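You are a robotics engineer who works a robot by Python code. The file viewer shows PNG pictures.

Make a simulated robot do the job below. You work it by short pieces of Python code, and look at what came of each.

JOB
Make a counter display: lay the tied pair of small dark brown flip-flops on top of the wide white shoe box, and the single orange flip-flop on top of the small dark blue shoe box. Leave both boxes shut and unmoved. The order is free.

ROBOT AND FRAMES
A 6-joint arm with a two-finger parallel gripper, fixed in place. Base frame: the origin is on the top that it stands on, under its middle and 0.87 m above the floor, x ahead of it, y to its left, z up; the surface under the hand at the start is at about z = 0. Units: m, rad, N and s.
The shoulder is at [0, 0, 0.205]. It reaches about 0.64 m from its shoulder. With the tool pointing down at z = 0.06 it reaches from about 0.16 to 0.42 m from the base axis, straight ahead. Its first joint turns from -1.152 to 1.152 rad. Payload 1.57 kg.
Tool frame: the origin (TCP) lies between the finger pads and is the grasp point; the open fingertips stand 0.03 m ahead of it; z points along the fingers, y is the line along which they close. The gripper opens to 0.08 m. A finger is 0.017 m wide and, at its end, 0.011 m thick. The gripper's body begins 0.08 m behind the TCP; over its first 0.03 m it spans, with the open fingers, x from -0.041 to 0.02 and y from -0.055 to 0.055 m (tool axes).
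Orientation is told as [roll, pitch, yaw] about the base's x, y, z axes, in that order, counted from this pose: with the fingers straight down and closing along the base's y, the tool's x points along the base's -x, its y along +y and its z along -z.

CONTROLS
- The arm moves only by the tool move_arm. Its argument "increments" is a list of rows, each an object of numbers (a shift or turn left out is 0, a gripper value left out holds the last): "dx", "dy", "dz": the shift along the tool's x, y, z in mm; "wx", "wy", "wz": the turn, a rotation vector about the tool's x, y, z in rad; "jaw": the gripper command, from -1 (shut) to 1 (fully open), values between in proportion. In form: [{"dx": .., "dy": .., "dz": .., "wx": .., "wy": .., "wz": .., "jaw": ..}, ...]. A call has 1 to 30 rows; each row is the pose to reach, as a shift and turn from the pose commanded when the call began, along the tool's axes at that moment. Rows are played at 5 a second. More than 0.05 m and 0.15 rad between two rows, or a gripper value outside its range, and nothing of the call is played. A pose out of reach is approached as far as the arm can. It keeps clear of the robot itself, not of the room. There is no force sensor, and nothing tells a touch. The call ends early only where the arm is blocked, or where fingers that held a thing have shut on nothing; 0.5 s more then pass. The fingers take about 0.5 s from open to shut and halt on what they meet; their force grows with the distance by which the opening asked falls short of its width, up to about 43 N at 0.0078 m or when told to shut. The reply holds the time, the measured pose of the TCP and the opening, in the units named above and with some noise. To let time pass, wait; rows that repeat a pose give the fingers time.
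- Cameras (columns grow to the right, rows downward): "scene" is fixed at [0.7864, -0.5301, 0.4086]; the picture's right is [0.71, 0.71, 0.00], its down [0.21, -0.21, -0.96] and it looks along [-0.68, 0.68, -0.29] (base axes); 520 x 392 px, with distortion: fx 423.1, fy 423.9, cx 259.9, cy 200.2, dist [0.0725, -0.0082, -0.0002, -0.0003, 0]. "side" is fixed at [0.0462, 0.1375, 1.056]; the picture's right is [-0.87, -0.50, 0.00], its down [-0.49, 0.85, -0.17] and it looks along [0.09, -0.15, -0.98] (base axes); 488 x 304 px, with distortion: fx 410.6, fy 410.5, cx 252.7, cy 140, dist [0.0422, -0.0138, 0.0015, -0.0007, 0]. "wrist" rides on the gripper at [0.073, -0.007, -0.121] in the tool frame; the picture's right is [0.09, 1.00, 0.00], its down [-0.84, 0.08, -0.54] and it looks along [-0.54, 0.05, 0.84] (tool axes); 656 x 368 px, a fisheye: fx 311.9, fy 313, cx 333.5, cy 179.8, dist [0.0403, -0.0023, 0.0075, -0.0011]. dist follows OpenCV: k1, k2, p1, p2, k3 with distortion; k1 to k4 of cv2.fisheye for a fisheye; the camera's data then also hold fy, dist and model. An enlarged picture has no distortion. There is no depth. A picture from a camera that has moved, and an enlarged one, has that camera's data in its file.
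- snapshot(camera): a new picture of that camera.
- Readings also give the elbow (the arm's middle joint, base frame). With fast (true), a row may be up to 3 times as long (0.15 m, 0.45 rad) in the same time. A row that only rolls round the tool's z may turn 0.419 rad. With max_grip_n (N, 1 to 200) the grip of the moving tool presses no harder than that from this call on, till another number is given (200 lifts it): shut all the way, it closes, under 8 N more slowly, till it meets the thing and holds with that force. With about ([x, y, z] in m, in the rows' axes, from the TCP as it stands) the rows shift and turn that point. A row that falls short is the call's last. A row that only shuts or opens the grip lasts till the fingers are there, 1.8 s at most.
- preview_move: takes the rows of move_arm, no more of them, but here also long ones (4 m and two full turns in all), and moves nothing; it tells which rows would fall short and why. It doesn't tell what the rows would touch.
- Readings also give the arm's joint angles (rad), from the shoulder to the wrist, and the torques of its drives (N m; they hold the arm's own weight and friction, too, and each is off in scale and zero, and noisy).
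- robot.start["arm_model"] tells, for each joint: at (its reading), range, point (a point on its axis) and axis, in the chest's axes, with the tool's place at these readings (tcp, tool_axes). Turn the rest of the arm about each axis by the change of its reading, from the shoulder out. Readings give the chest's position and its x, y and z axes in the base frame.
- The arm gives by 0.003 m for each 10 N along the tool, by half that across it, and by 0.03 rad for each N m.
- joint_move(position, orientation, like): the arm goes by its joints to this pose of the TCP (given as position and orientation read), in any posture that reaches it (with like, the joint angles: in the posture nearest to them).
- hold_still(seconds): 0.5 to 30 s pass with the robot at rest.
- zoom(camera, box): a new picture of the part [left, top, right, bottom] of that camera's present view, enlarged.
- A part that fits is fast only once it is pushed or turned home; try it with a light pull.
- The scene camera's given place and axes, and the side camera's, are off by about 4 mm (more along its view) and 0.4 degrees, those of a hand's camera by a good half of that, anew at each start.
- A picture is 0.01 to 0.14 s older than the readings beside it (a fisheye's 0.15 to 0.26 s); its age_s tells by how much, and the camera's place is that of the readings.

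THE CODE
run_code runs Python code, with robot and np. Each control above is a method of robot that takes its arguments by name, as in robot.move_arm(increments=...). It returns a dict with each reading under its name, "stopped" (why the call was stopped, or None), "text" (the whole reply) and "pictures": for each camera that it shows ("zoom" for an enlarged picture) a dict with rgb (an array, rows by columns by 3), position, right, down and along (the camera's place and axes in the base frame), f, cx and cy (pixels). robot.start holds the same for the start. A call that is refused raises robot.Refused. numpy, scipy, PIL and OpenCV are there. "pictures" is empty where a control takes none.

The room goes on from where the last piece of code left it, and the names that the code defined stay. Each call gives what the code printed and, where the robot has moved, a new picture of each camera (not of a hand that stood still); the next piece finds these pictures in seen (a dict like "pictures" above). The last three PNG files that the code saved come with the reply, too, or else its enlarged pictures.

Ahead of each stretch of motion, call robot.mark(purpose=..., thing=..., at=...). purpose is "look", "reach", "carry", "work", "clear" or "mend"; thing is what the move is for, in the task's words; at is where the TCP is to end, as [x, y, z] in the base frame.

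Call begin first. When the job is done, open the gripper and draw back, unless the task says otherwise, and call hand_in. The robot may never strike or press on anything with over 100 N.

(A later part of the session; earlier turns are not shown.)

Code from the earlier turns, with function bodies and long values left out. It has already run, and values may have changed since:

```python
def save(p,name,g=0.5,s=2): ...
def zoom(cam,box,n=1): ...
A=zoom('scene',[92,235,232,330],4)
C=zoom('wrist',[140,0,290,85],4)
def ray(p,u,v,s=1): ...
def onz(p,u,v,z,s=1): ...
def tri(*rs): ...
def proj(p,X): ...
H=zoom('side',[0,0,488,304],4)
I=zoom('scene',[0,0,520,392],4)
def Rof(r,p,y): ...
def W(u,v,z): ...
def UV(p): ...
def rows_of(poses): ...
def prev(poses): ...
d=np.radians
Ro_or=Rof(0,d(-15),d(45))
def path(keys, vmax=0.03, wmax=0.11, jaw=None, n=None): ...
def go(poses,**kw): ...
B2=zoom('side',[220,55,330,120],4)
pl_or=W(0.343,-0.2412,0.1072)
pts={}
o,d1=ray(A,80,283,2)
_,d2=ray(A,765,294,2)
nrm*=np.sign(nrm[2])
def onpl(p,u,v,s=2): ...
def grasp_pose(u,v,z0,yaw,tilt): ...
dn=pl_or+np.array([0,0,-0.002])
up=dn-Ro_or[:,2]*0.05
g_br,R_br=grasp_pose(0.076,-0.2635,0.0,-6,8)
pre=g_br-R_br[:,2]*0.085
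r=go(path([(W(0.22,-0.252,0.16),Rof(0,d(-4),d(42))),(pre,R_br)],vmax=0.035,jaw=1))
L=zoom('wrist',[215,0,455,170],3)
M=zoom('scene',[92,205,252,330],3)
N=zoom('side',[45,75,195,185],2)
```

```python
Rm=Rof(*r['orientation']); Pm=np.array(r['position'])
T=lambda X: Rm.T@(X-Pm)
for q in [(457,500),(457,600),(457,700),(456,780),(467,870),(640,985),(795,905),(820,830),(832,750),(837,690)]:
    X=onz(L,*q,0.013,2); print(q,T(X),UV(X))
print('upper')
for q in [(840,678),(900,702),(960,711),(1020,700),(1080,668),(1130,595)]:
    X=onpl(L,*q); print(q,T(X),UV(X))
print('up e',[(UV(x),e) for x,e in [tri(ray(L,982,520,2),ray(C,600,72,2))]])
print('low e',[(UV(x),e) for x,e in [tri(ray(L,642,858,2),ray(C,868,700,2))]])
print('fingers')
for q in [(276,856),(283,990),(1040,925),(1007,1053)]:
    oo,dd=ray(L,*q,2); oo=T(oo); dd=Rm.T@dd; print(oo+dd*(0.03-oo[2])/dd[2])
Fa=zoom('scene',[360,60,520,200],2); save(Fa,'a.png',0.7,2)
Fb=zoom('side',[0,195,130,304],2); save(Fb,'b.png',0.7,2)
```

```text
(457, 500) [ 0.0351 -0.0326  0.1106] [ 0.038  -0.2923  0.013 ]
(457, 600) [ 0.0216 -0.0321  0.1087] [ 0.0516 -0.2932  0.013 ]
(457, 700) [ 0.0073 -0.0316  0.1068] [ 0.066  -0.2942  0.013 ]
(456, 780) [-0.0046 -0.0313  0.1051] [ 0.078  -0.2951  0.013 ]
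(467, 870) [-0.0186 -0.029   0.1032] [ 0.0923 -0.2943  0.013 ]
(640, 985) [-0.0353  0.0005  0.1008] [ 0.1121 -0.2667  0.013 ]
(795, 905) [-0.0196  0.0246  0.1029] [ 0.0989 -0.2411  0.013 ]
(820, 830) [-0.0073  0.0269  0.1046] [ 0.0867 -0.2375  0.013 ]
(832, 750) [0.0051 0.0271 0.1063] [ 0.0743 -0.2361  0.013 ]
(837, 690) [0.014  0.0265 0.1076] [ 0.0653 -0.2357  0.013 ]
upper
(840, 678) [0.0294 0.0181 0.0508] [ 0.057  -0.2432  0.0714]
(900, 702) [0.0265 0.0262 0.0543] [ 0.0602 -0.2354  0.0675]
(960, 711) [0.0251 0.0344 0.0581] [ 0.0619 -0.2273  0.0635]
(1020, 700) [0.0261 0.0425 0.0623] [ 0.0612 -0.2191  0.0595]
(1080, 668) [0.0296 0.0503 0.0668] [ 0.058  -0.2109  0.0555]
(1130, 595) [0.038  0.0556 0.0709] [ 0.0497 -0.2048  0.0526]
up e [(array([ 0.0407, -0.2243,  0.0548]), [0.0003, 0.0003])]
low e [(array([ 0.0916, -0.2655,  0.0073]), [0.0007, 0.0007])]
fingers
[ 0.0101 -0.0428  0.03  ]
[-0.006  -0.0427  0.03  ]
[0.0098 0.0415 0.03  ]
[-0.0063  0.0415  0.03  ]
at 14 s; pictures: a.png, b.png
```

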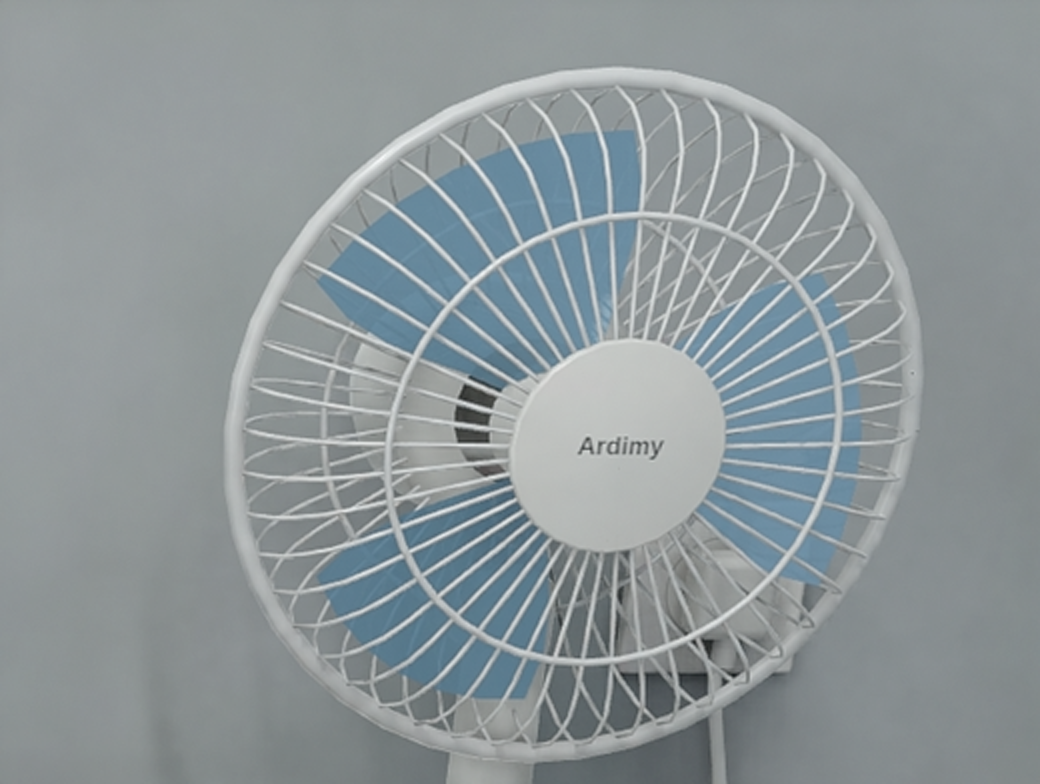

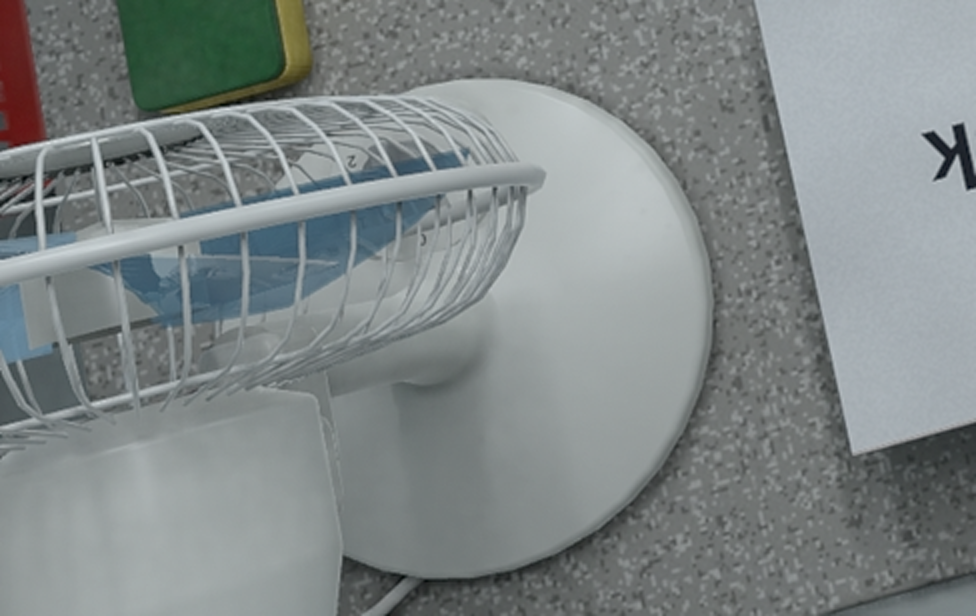

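```python
g_br,R_br=grasp_pose(0.073,-0.2645,0.0,-6,8)
p=path([(g_br-R_br[:,2]*0.04,R_br),(g_br,R_br)],vmax=0.02,jaw=1)
p+=[(g_br,R_br,-1)]
r=go(p,max_grip_n=42)
M=zoom('scene',[92,225,252,335],2); save(M,'a.png',0.5,2)
L0=zoom('wrist',[215,0,475,210],2); save(L0,'b.png',0.5,1.5)
```

```text
time: 16.5
position: [0.2407, -0.1329, 0.0331]
orientation: [-0.003, 0.139, 0.679]
width: 0.0571
joint angles: [0.269, 0.586, 0.0, 1.909, -0.173, 0.735, -0.815]
joint torques: [0.19, -4.76, -0.24, -1.92, -0.32, 0.15, 0.0]
elbow: [0.1382, -0.037, 0.3806]
joints allow a turn about the tool's z of: [3.84, -2.094]
chest position: [-0.0006, 0.0003, 0.2047]
chest axes: [[1.0, 0.0, 0.0], [0.0, 1.0, 0.0], [0.0, 0.0, 1.0]]
cmd [ 0.2414 -0.1332  0.0329] uv meas [ 0.0762 -0.2642  0.0331] stopped None
at 17 s; pictures: scene, wrist, side, a.png, b.png
```

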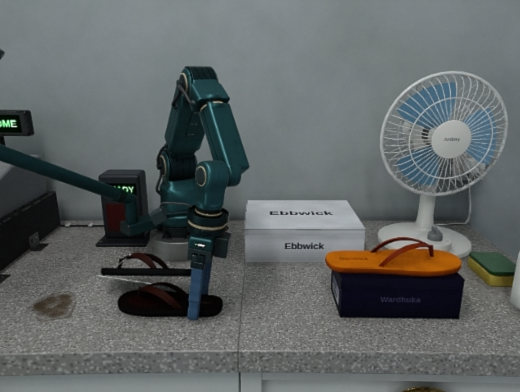

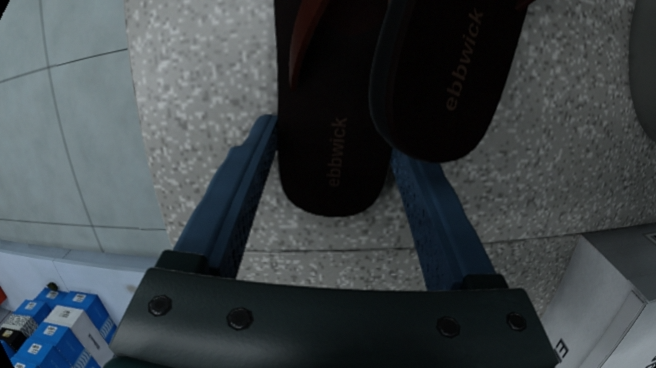

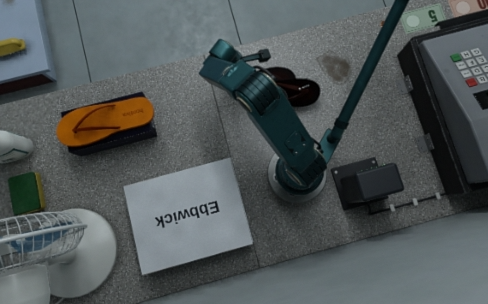

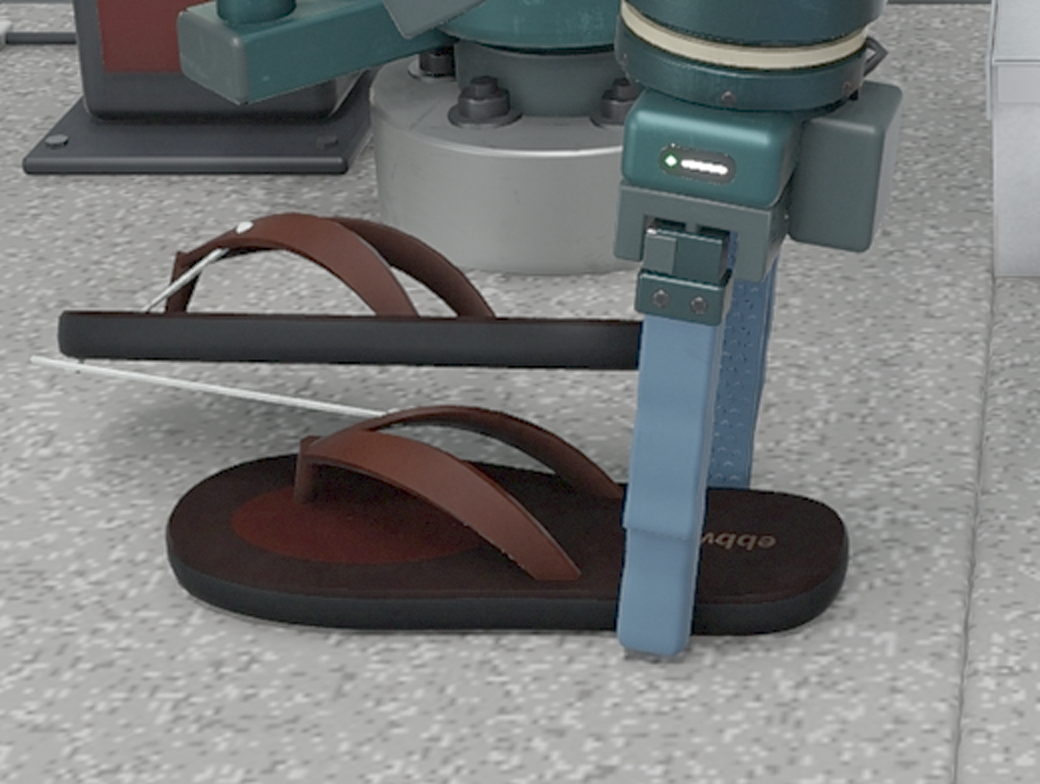

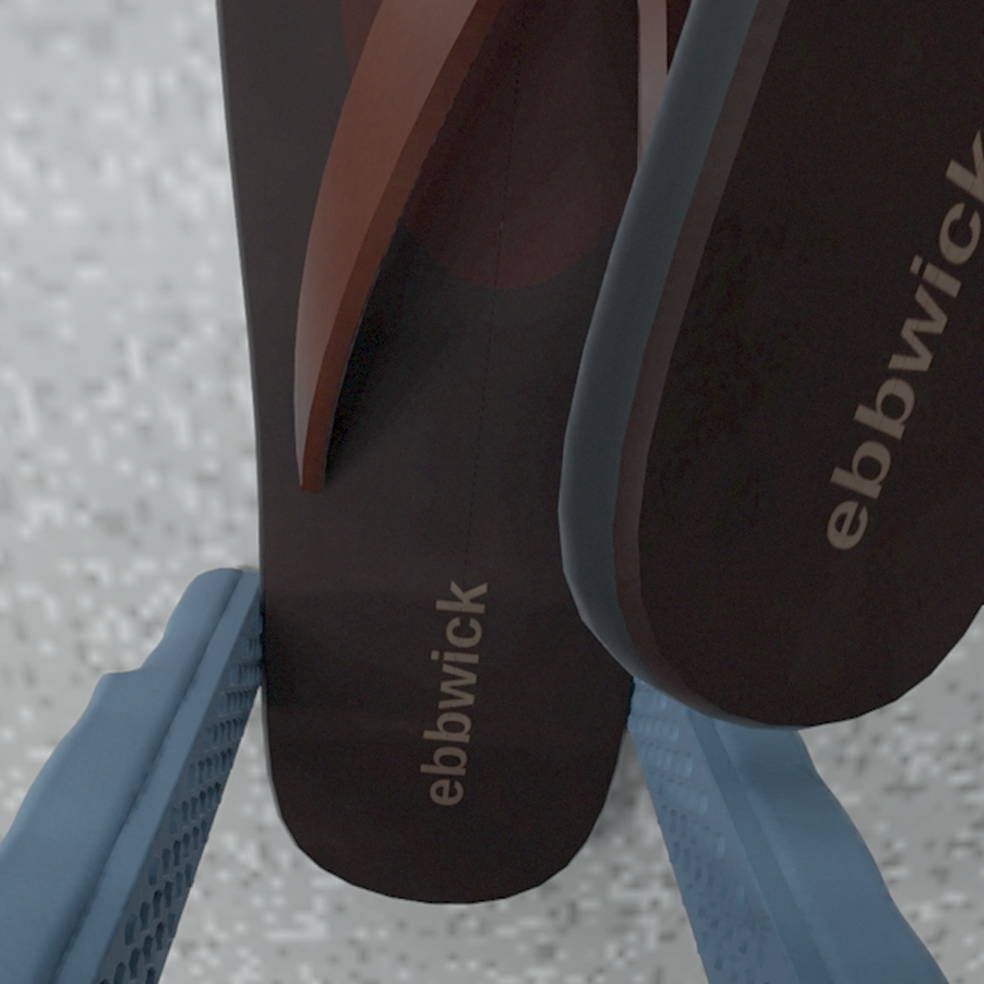

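```python
pl_br,R_pl=grasp_pose(0.340,-0.012,0.084,-10,8)
robot.mark(purpose='carry',thing='tied pair of dark brown flip-flops',at=pl_br.tolist())
r=go(path([(g_br+[0,0,0.02],R_br),(g_br+W(0.008,0.003,0.05),R_br)],vmax=0.018))
M=zoom('scene',[92,205,252,325],2); save(M,'a.png',0.5,2)
L1=zoom('wrist',[215,0,475,210],2); save(L1,'b.png',0.5,1.5)
```

```text
time: 17.9
position: [0.2457, -0.1265, 0.0822]
orientation: [-0.003, 0.137, 0.679]
width: 0.0571
joint angles: [0.241, 0.452, 0.0, 1.831, -0.138, 0.946, -0.836]
joint torques: [0.2, -5.24, -0.28, -2.48, -0.36, 0.25, -0.07]
elbow: [0.1158, -0.0295, 0.3994]
joints allow a turn about the tool's z of: [3.84, -2.094]
chest position: [-0.0006, 0.0003, 0.2047]
chest axes: [[1.0, 0.0, 0.0], [0.0, 1.0, 0.0], [0.0, 0.0, 1.0]]
cmd [ 0.2449 -0.1254  0.0829] uv meas [ 0.0843 -0.2632  0.0822] stopped None
at 18 s; pictures: scene, wrist, side, a.png, b.png
```

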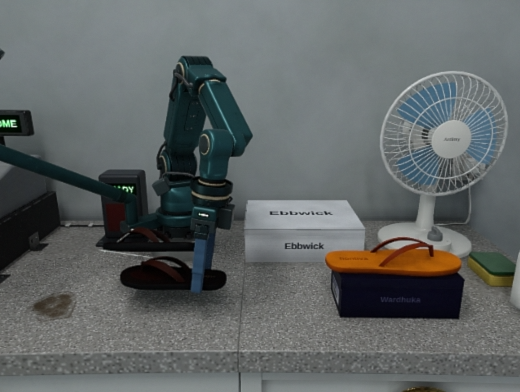

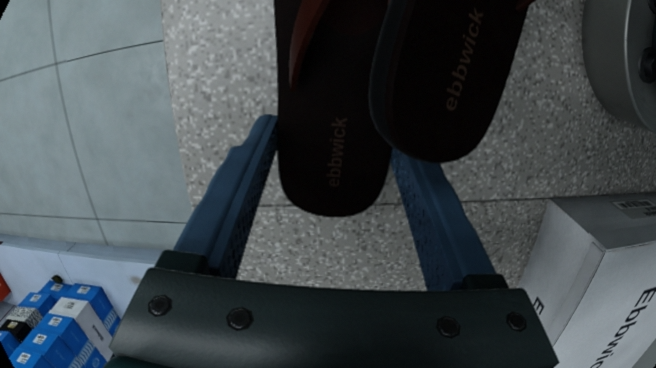

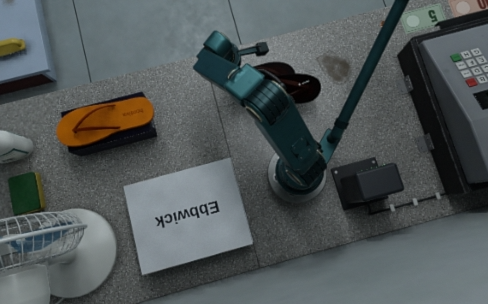

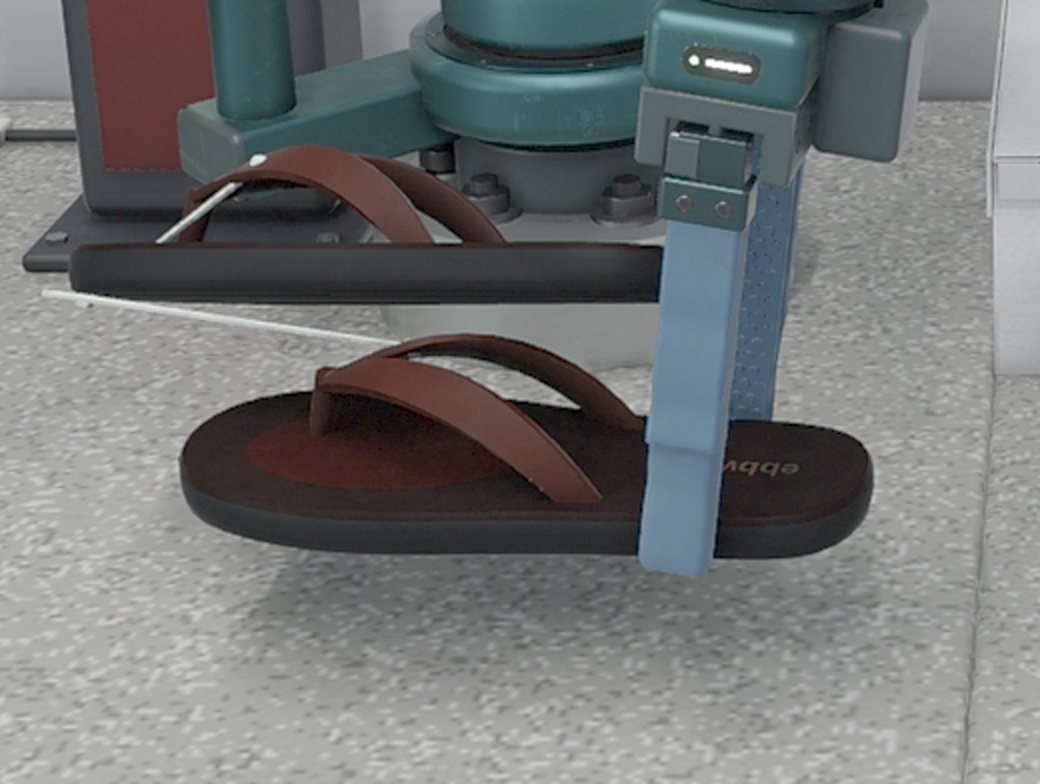

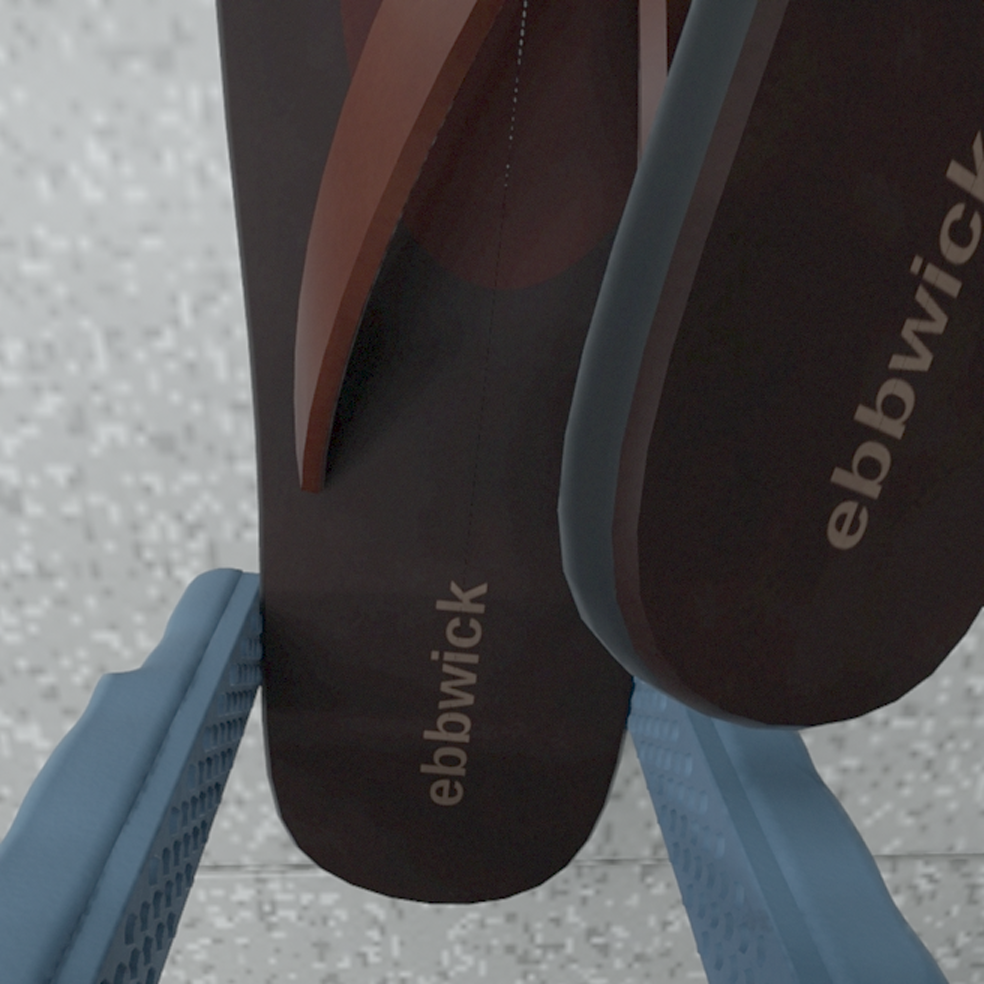

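```python
Rk=lambda y:Rof(0,d(8),d(45+y))
p=path([(W(0.16,-0.228,0.135),Rk(-7)),(W(0.265,-0.15,0.15),Rk(-8)),(W(0.322,-0.065,0.148),Rk(-9.5)),(W(0.337,-0.02,0.133),R_pl)],vmax=0.028)
prev(p)
r=go(p)
M=zoom('scene',[230,60,450,270],2); save(M,'a.png',0.6,2)
N=zoom('side',[60,120,280,290],2); save(N,'b.png',0.6,2)
```

```text
every row is in reach
time: 21.6
position: [0.2519, 0.2243, 0.1333]
orientation: [0.001, 0.134, 0.611]
width: 0.0571
joint angles: [-0.827, 0.737, 0.0, 1.009, 0.03, 1.527, 0.213]
joint torques: [0.21, -6.67, -0.24, -2.21, -0.25, 0.13, -0.02]
elbow: [0.1125, 0.123, 0.3571]
joints allow a turn about the tool's z of: [2.793, -3.142]
chest position: [-0.0006, 0.0003, 0.2047]
chest axes: [[1.0, 0.0, 0.0], [0.0, 1.0, 0.0], [0.0, 0.0, 1.0]]
cmd [0.2524 0.2242 0.133 ] uv meas [ 0.3367 -0.0195  0.1333] stopped None
at 22 s; pictures: scene, wrist, side, a.png, b.png
```

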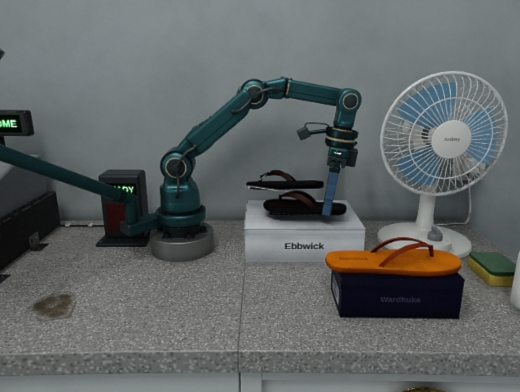

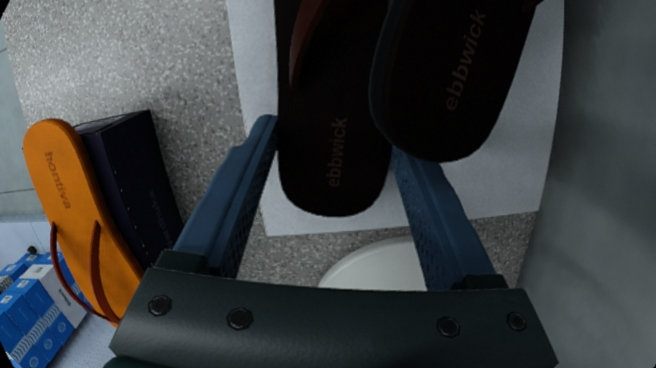

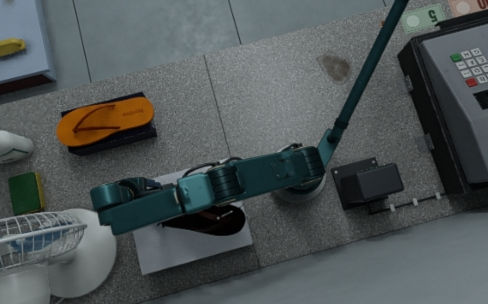

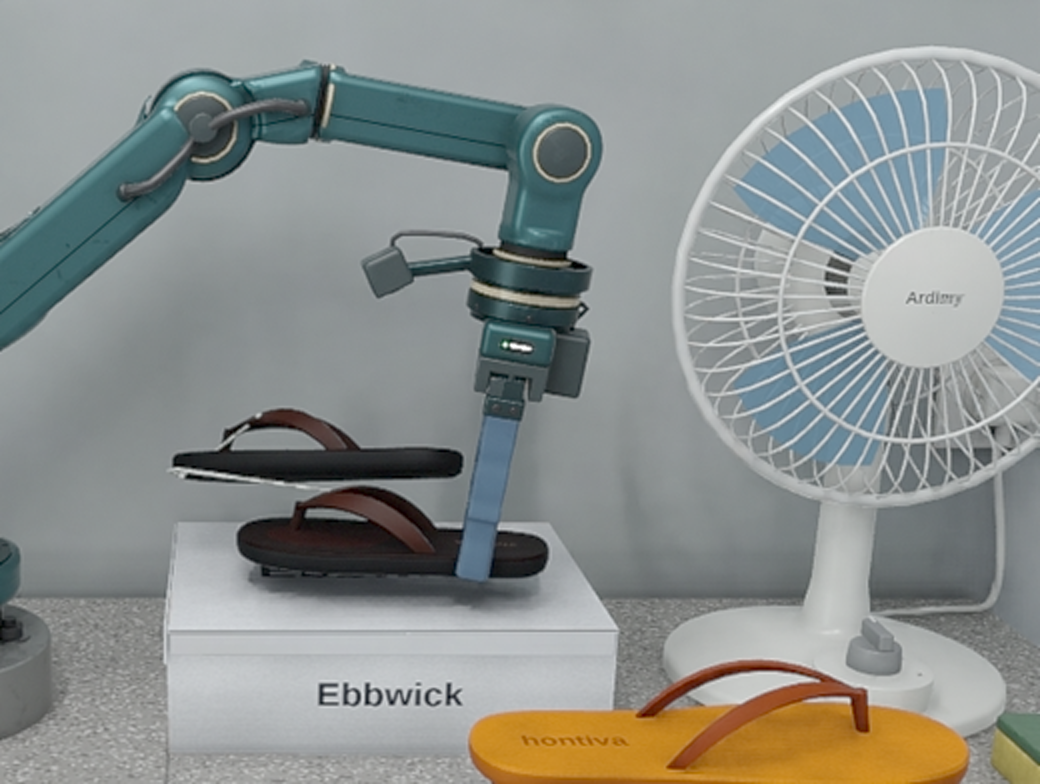

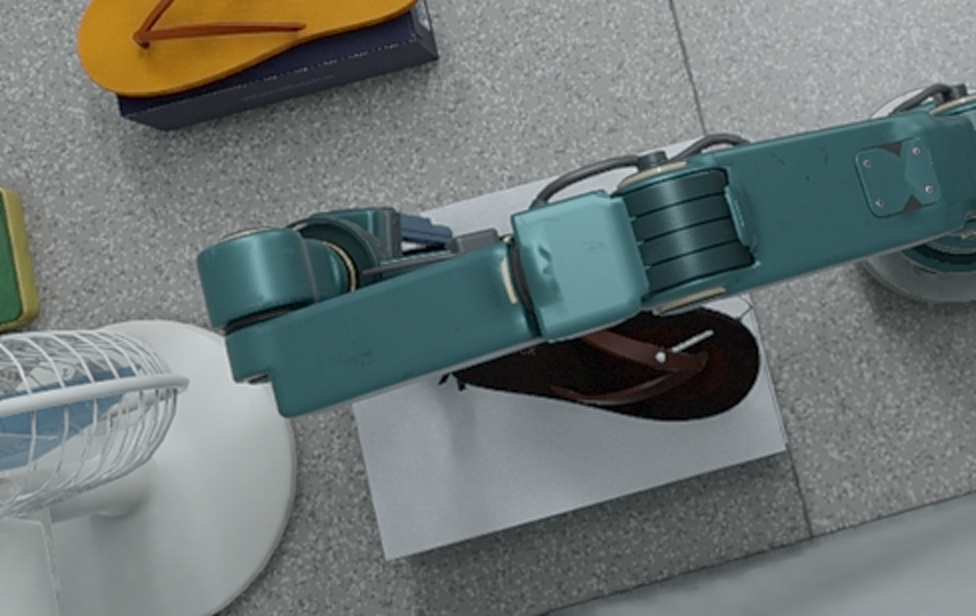

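```python
pl_br,R_pl=grasp_pose(0.345,-0.013,0.084,-10,8)
robot.mark(purpose='carry',thing='tied pair of dark brown flip-flops',at=pl_br.tolist())
r=go(path([(pl_br+W(-0.001,-0.001,0.007),R_pl),(pl_br,R_pl)],vmax=0.012))
M=zoom('scene',[235,155,375,260],2); save(M,'a.png',0.7,2)
L2=zoom('wrist',[215,0,475,210],2); save(L2,'b.png',0.5,1.5)
```

```text
time: 22.9
position: [0.2561, 0.2372, 0.1165]
orientation: [0.001, 0.136, 0.611]
width: 0.0571
joint angles: [-0.841, 0.817, 0.0, 0.939, 0.033, 1.517, 0.227]
joint torques: [0.0, -7.01, -0.26, -2.26, -0.32, 0.14, -0.04]
elbow: [0.1198, 0.1356, 0.3453]
joints allow a turn about the tool's z of: [2.793, -3.142]
chest position: [-0.0006, 0.0003, 0.2047]
chest axes: [[1.0, 0.0, 0.0], [0.0, 1.0, 0.0], [0.0, 0.0, 1.0]]
cmd [0.256  0.2368 0.1169] uv meas [ 0.3488 -0.0134  0.1165] stopped None
at 23 s; pictures: scene, wrist, side, a.png, b.png
```

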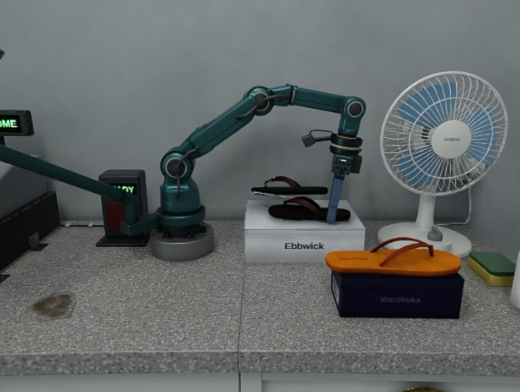

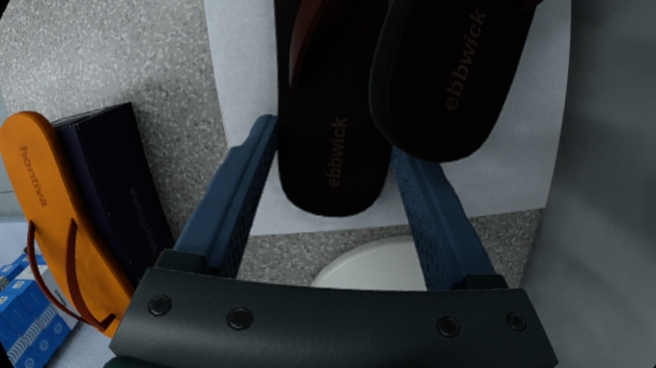

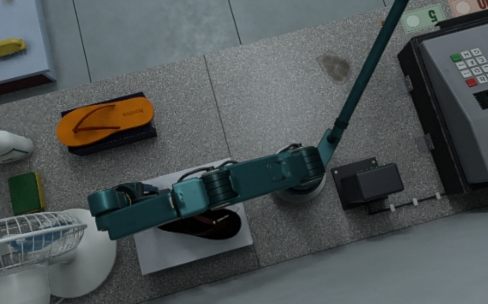

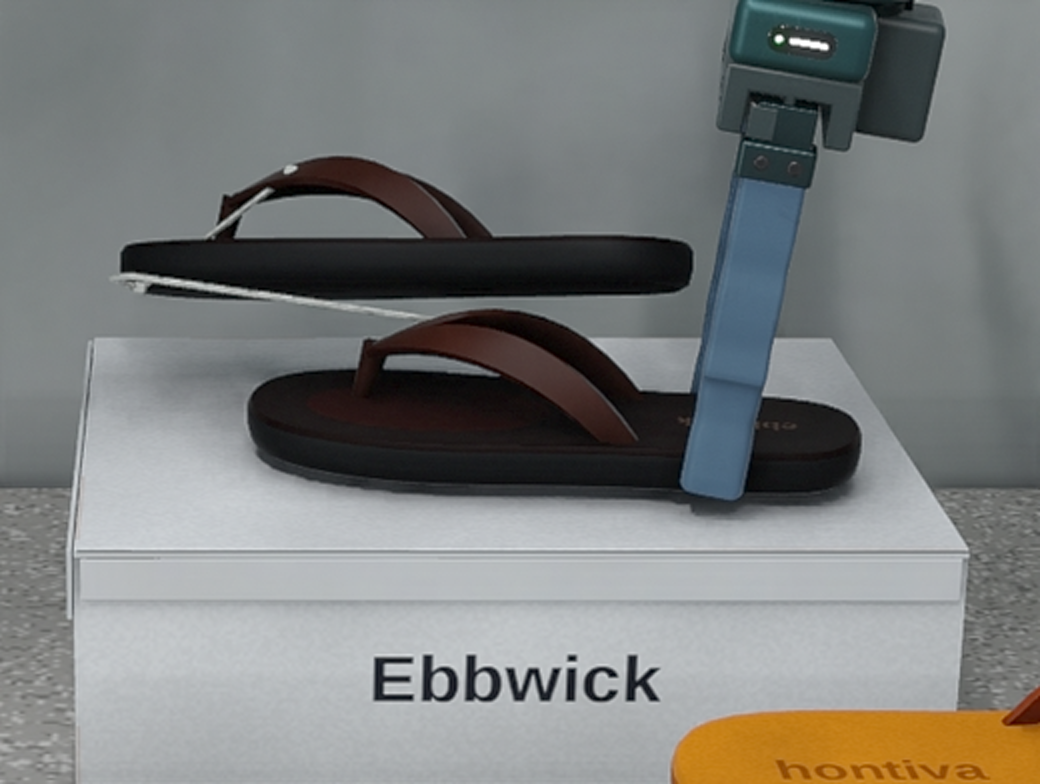

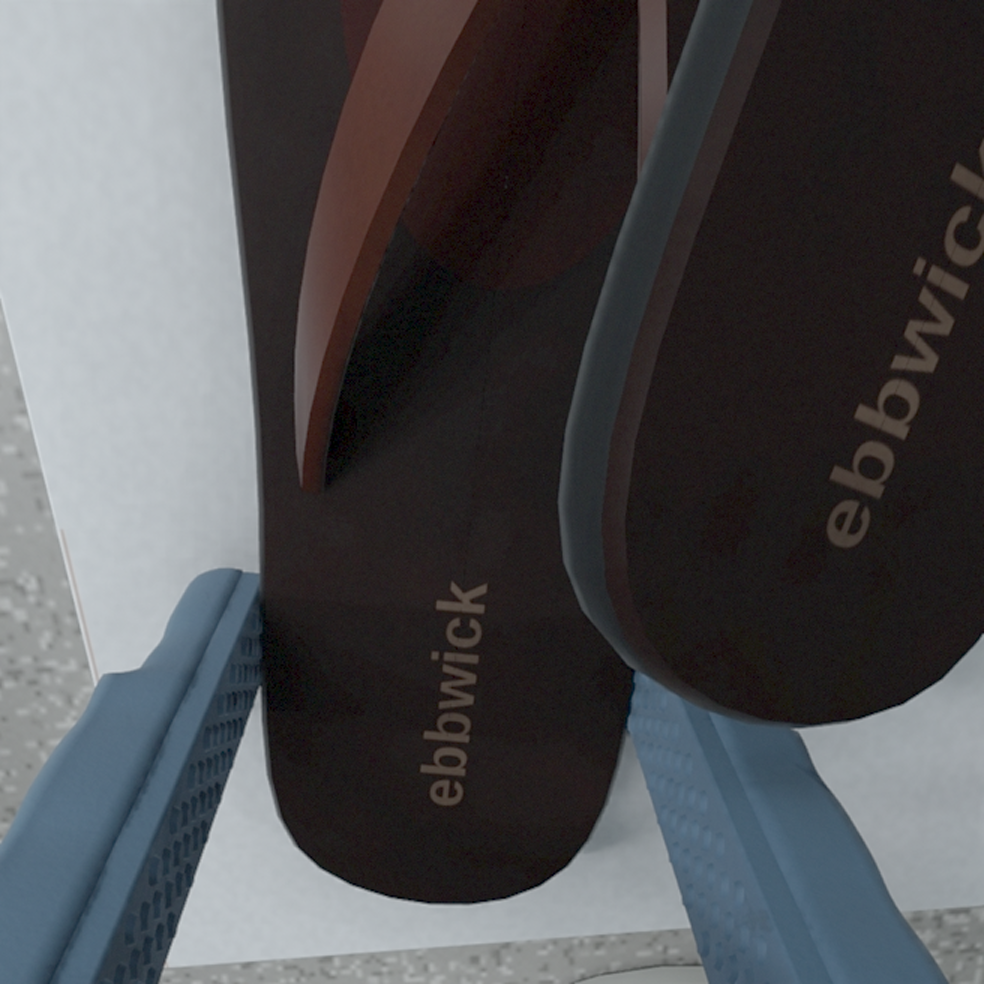

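```python
dn=pl_br+np.array([0,0,-0.002])
r=go([(dn,R_pl,None)])
M=zoom('scene',[235,155,375,260],2); save(M,'a.png',0.7,2)
R_up=Rof(0,d(3),d(35))
ret=[(W(0.353,-0.0138,0.145),Rof(0,d(6),d(35))),(W(0.356,-0.018,0.19),Rof(0,d(0),d(35))),(W(0.315,-0.10,0.225),Rof(0,d(-5),d(30)))]
prev(path(ret,vmax=0.025))
```

```text
time: 23.6
position: [0.2566, 0.2362, 0.1148]
orientation: [0.001, 0.134, 0.611]
width: 0.0571
joint angles: [-0.841, 0.82, 0.0, 0.944, 0.033, 1.51, 0.227]
joint torques: [0.2, -6.03, -0.17, -2.59, -0.34, 0.14, -0.03]
elbow: [0.1218, 0.1366, 0.3421]
joints allow a turn about the tool's z of: [2.793, -3.142]
chest position: [-0.0006, 0.0003, 0.2047]
chest axes: [[1.0, 0.0, 0.0], [0.0, 1.0, 0.0], [0.0, 0.0, 1.0]]
cmd [0.256  0.2368 0.1149] uv meas [ 0.3485 -0.0144  0.1148] stopped None
every row is in reach
at 24 s; pictures: scene, wrist, side, a.png
```

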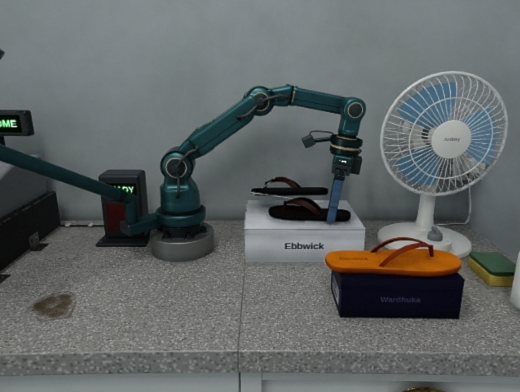

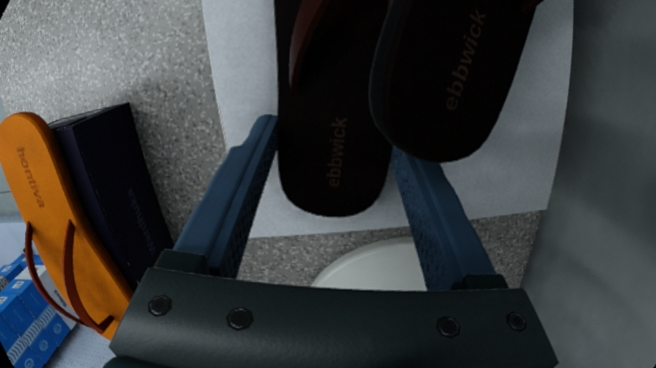

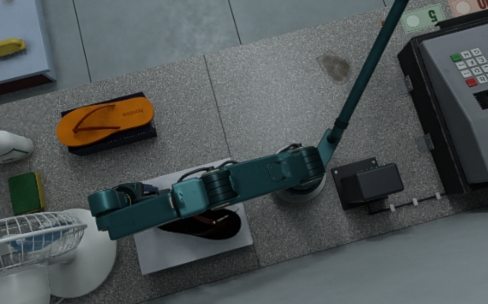

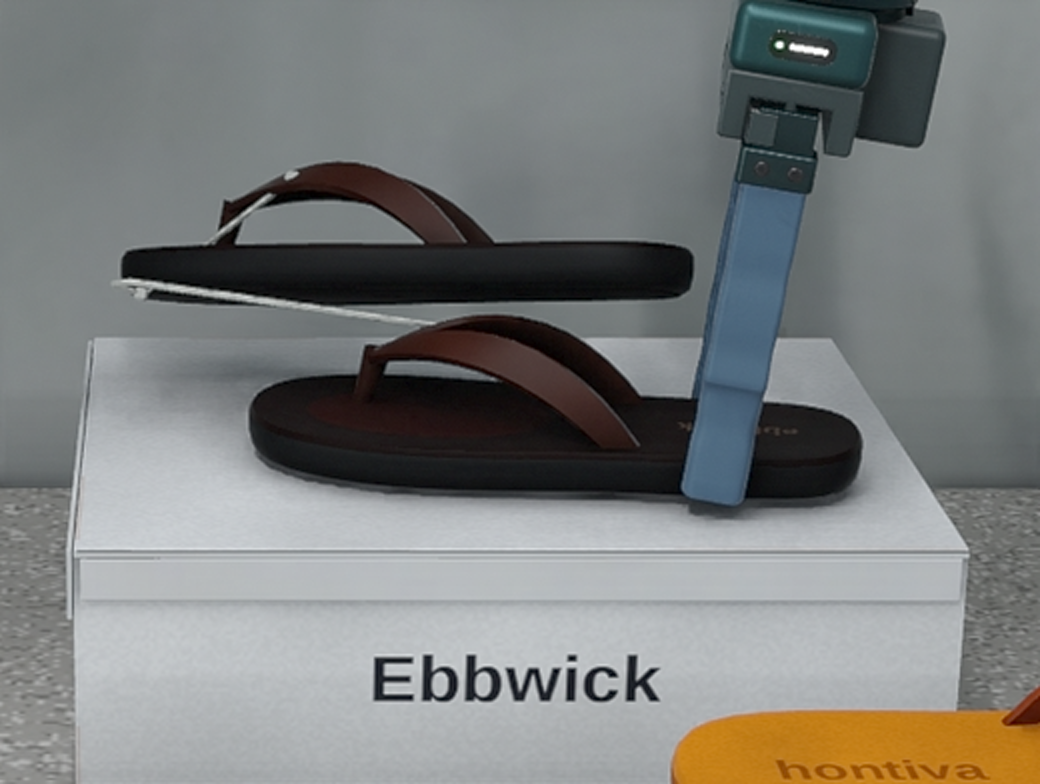

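```python
dn2=dn+np.array([0,0,-0.001])
ret=[(W(0.353,-0.0138,0.145),Rof(0,d(6),d(35))),(W(0.356,-0.018,0.197),Rof(0,d(-1),d(35))),(W(0.30,-0.125,0.225),Rof(0,d(-3),d(30)))]
robot.mark(purpose='clear',thing='tied pair of dark brown flip-flops',at=ret[-1][0].tolist())
p=[(dn2,R_pl,None),(dn2,R_pl,1),(dn2,R_pl,1)]+path(ret,vmax=0.025,jaw=1)
t=robot.preview_move(increments=rows_of(p))['text']; print(t)
if 'every row is in reach' in t:
    r=go(p)
M=zoom('scene',[235,160,475,335],2); save(M,'a.png',0.7,2)
N=zoom('side',[100,145,280,290],2); save(N,'b.png',0.7,2)
```

```text
every row is in reach
time: 27.1
position: [0.301, 0.1237, 0.2248]
orientation: [-0.001, -0.054, 0.523]
width: 0.0799
joint angles: [-0.515, 0.464, 0.0, 1.012, 0.0, 1.614, -0.009]
joint torques: [0.06, -5.29, -0.18, -2.31, -0.49, -0.08, 0.03]
elbow: [0.1059, 0.0598, 0.3951]
joints allow a turn about the tool's z of: [2.967, -2.967]
chest position: [-0.0006, 0.0003, 0.2047]
chest axes: [[1.0, 0.0, 0.0], [0.0, 1.0, 0.0], [0.0, 0.0, 1.0]]
cmd [0.3005 0.1237 0.225 ] uv meas [ 0.3003 -0.1254  0.2248] stopped None
at 27 s; pictures: scene, wrist, side, a.png, b.png
```

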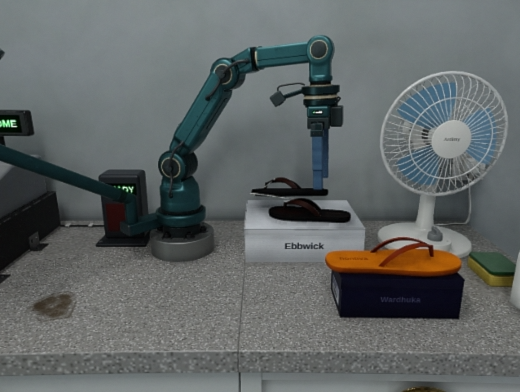

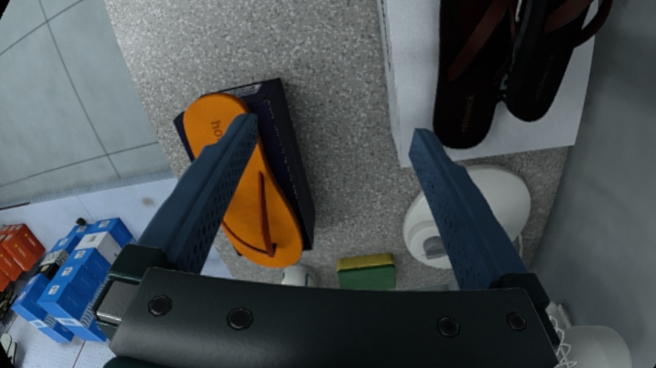

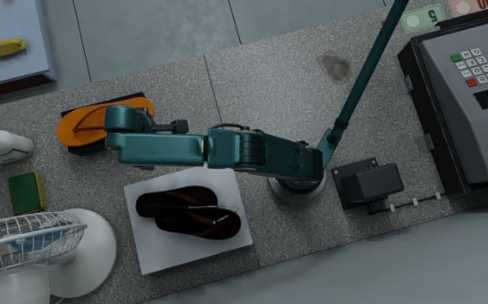

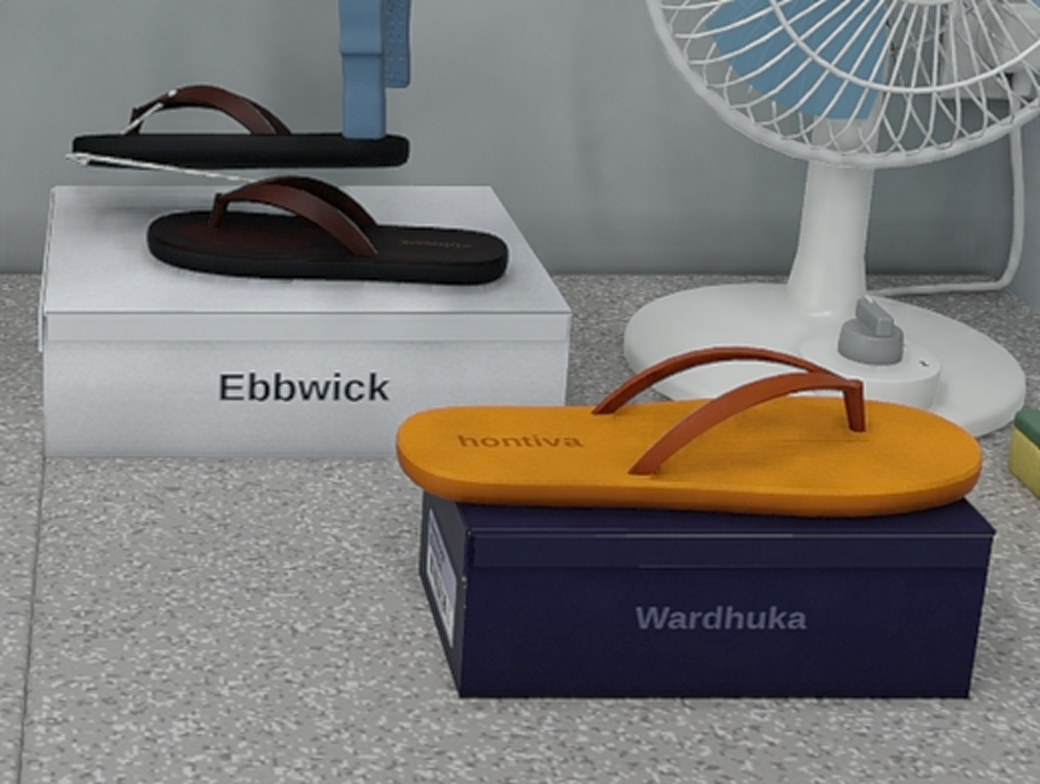

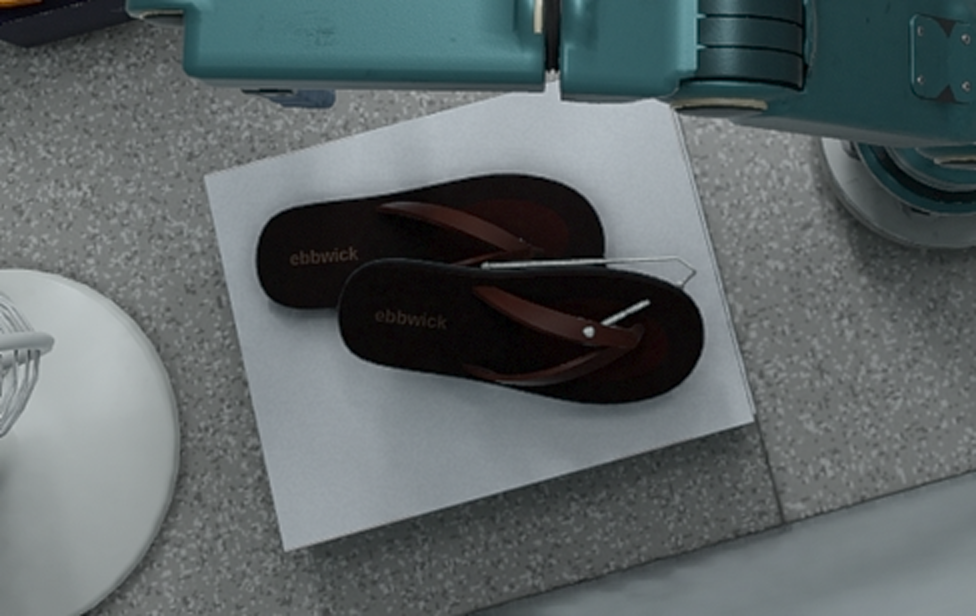

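Request:
hand_in()

```text
Handed in.
```

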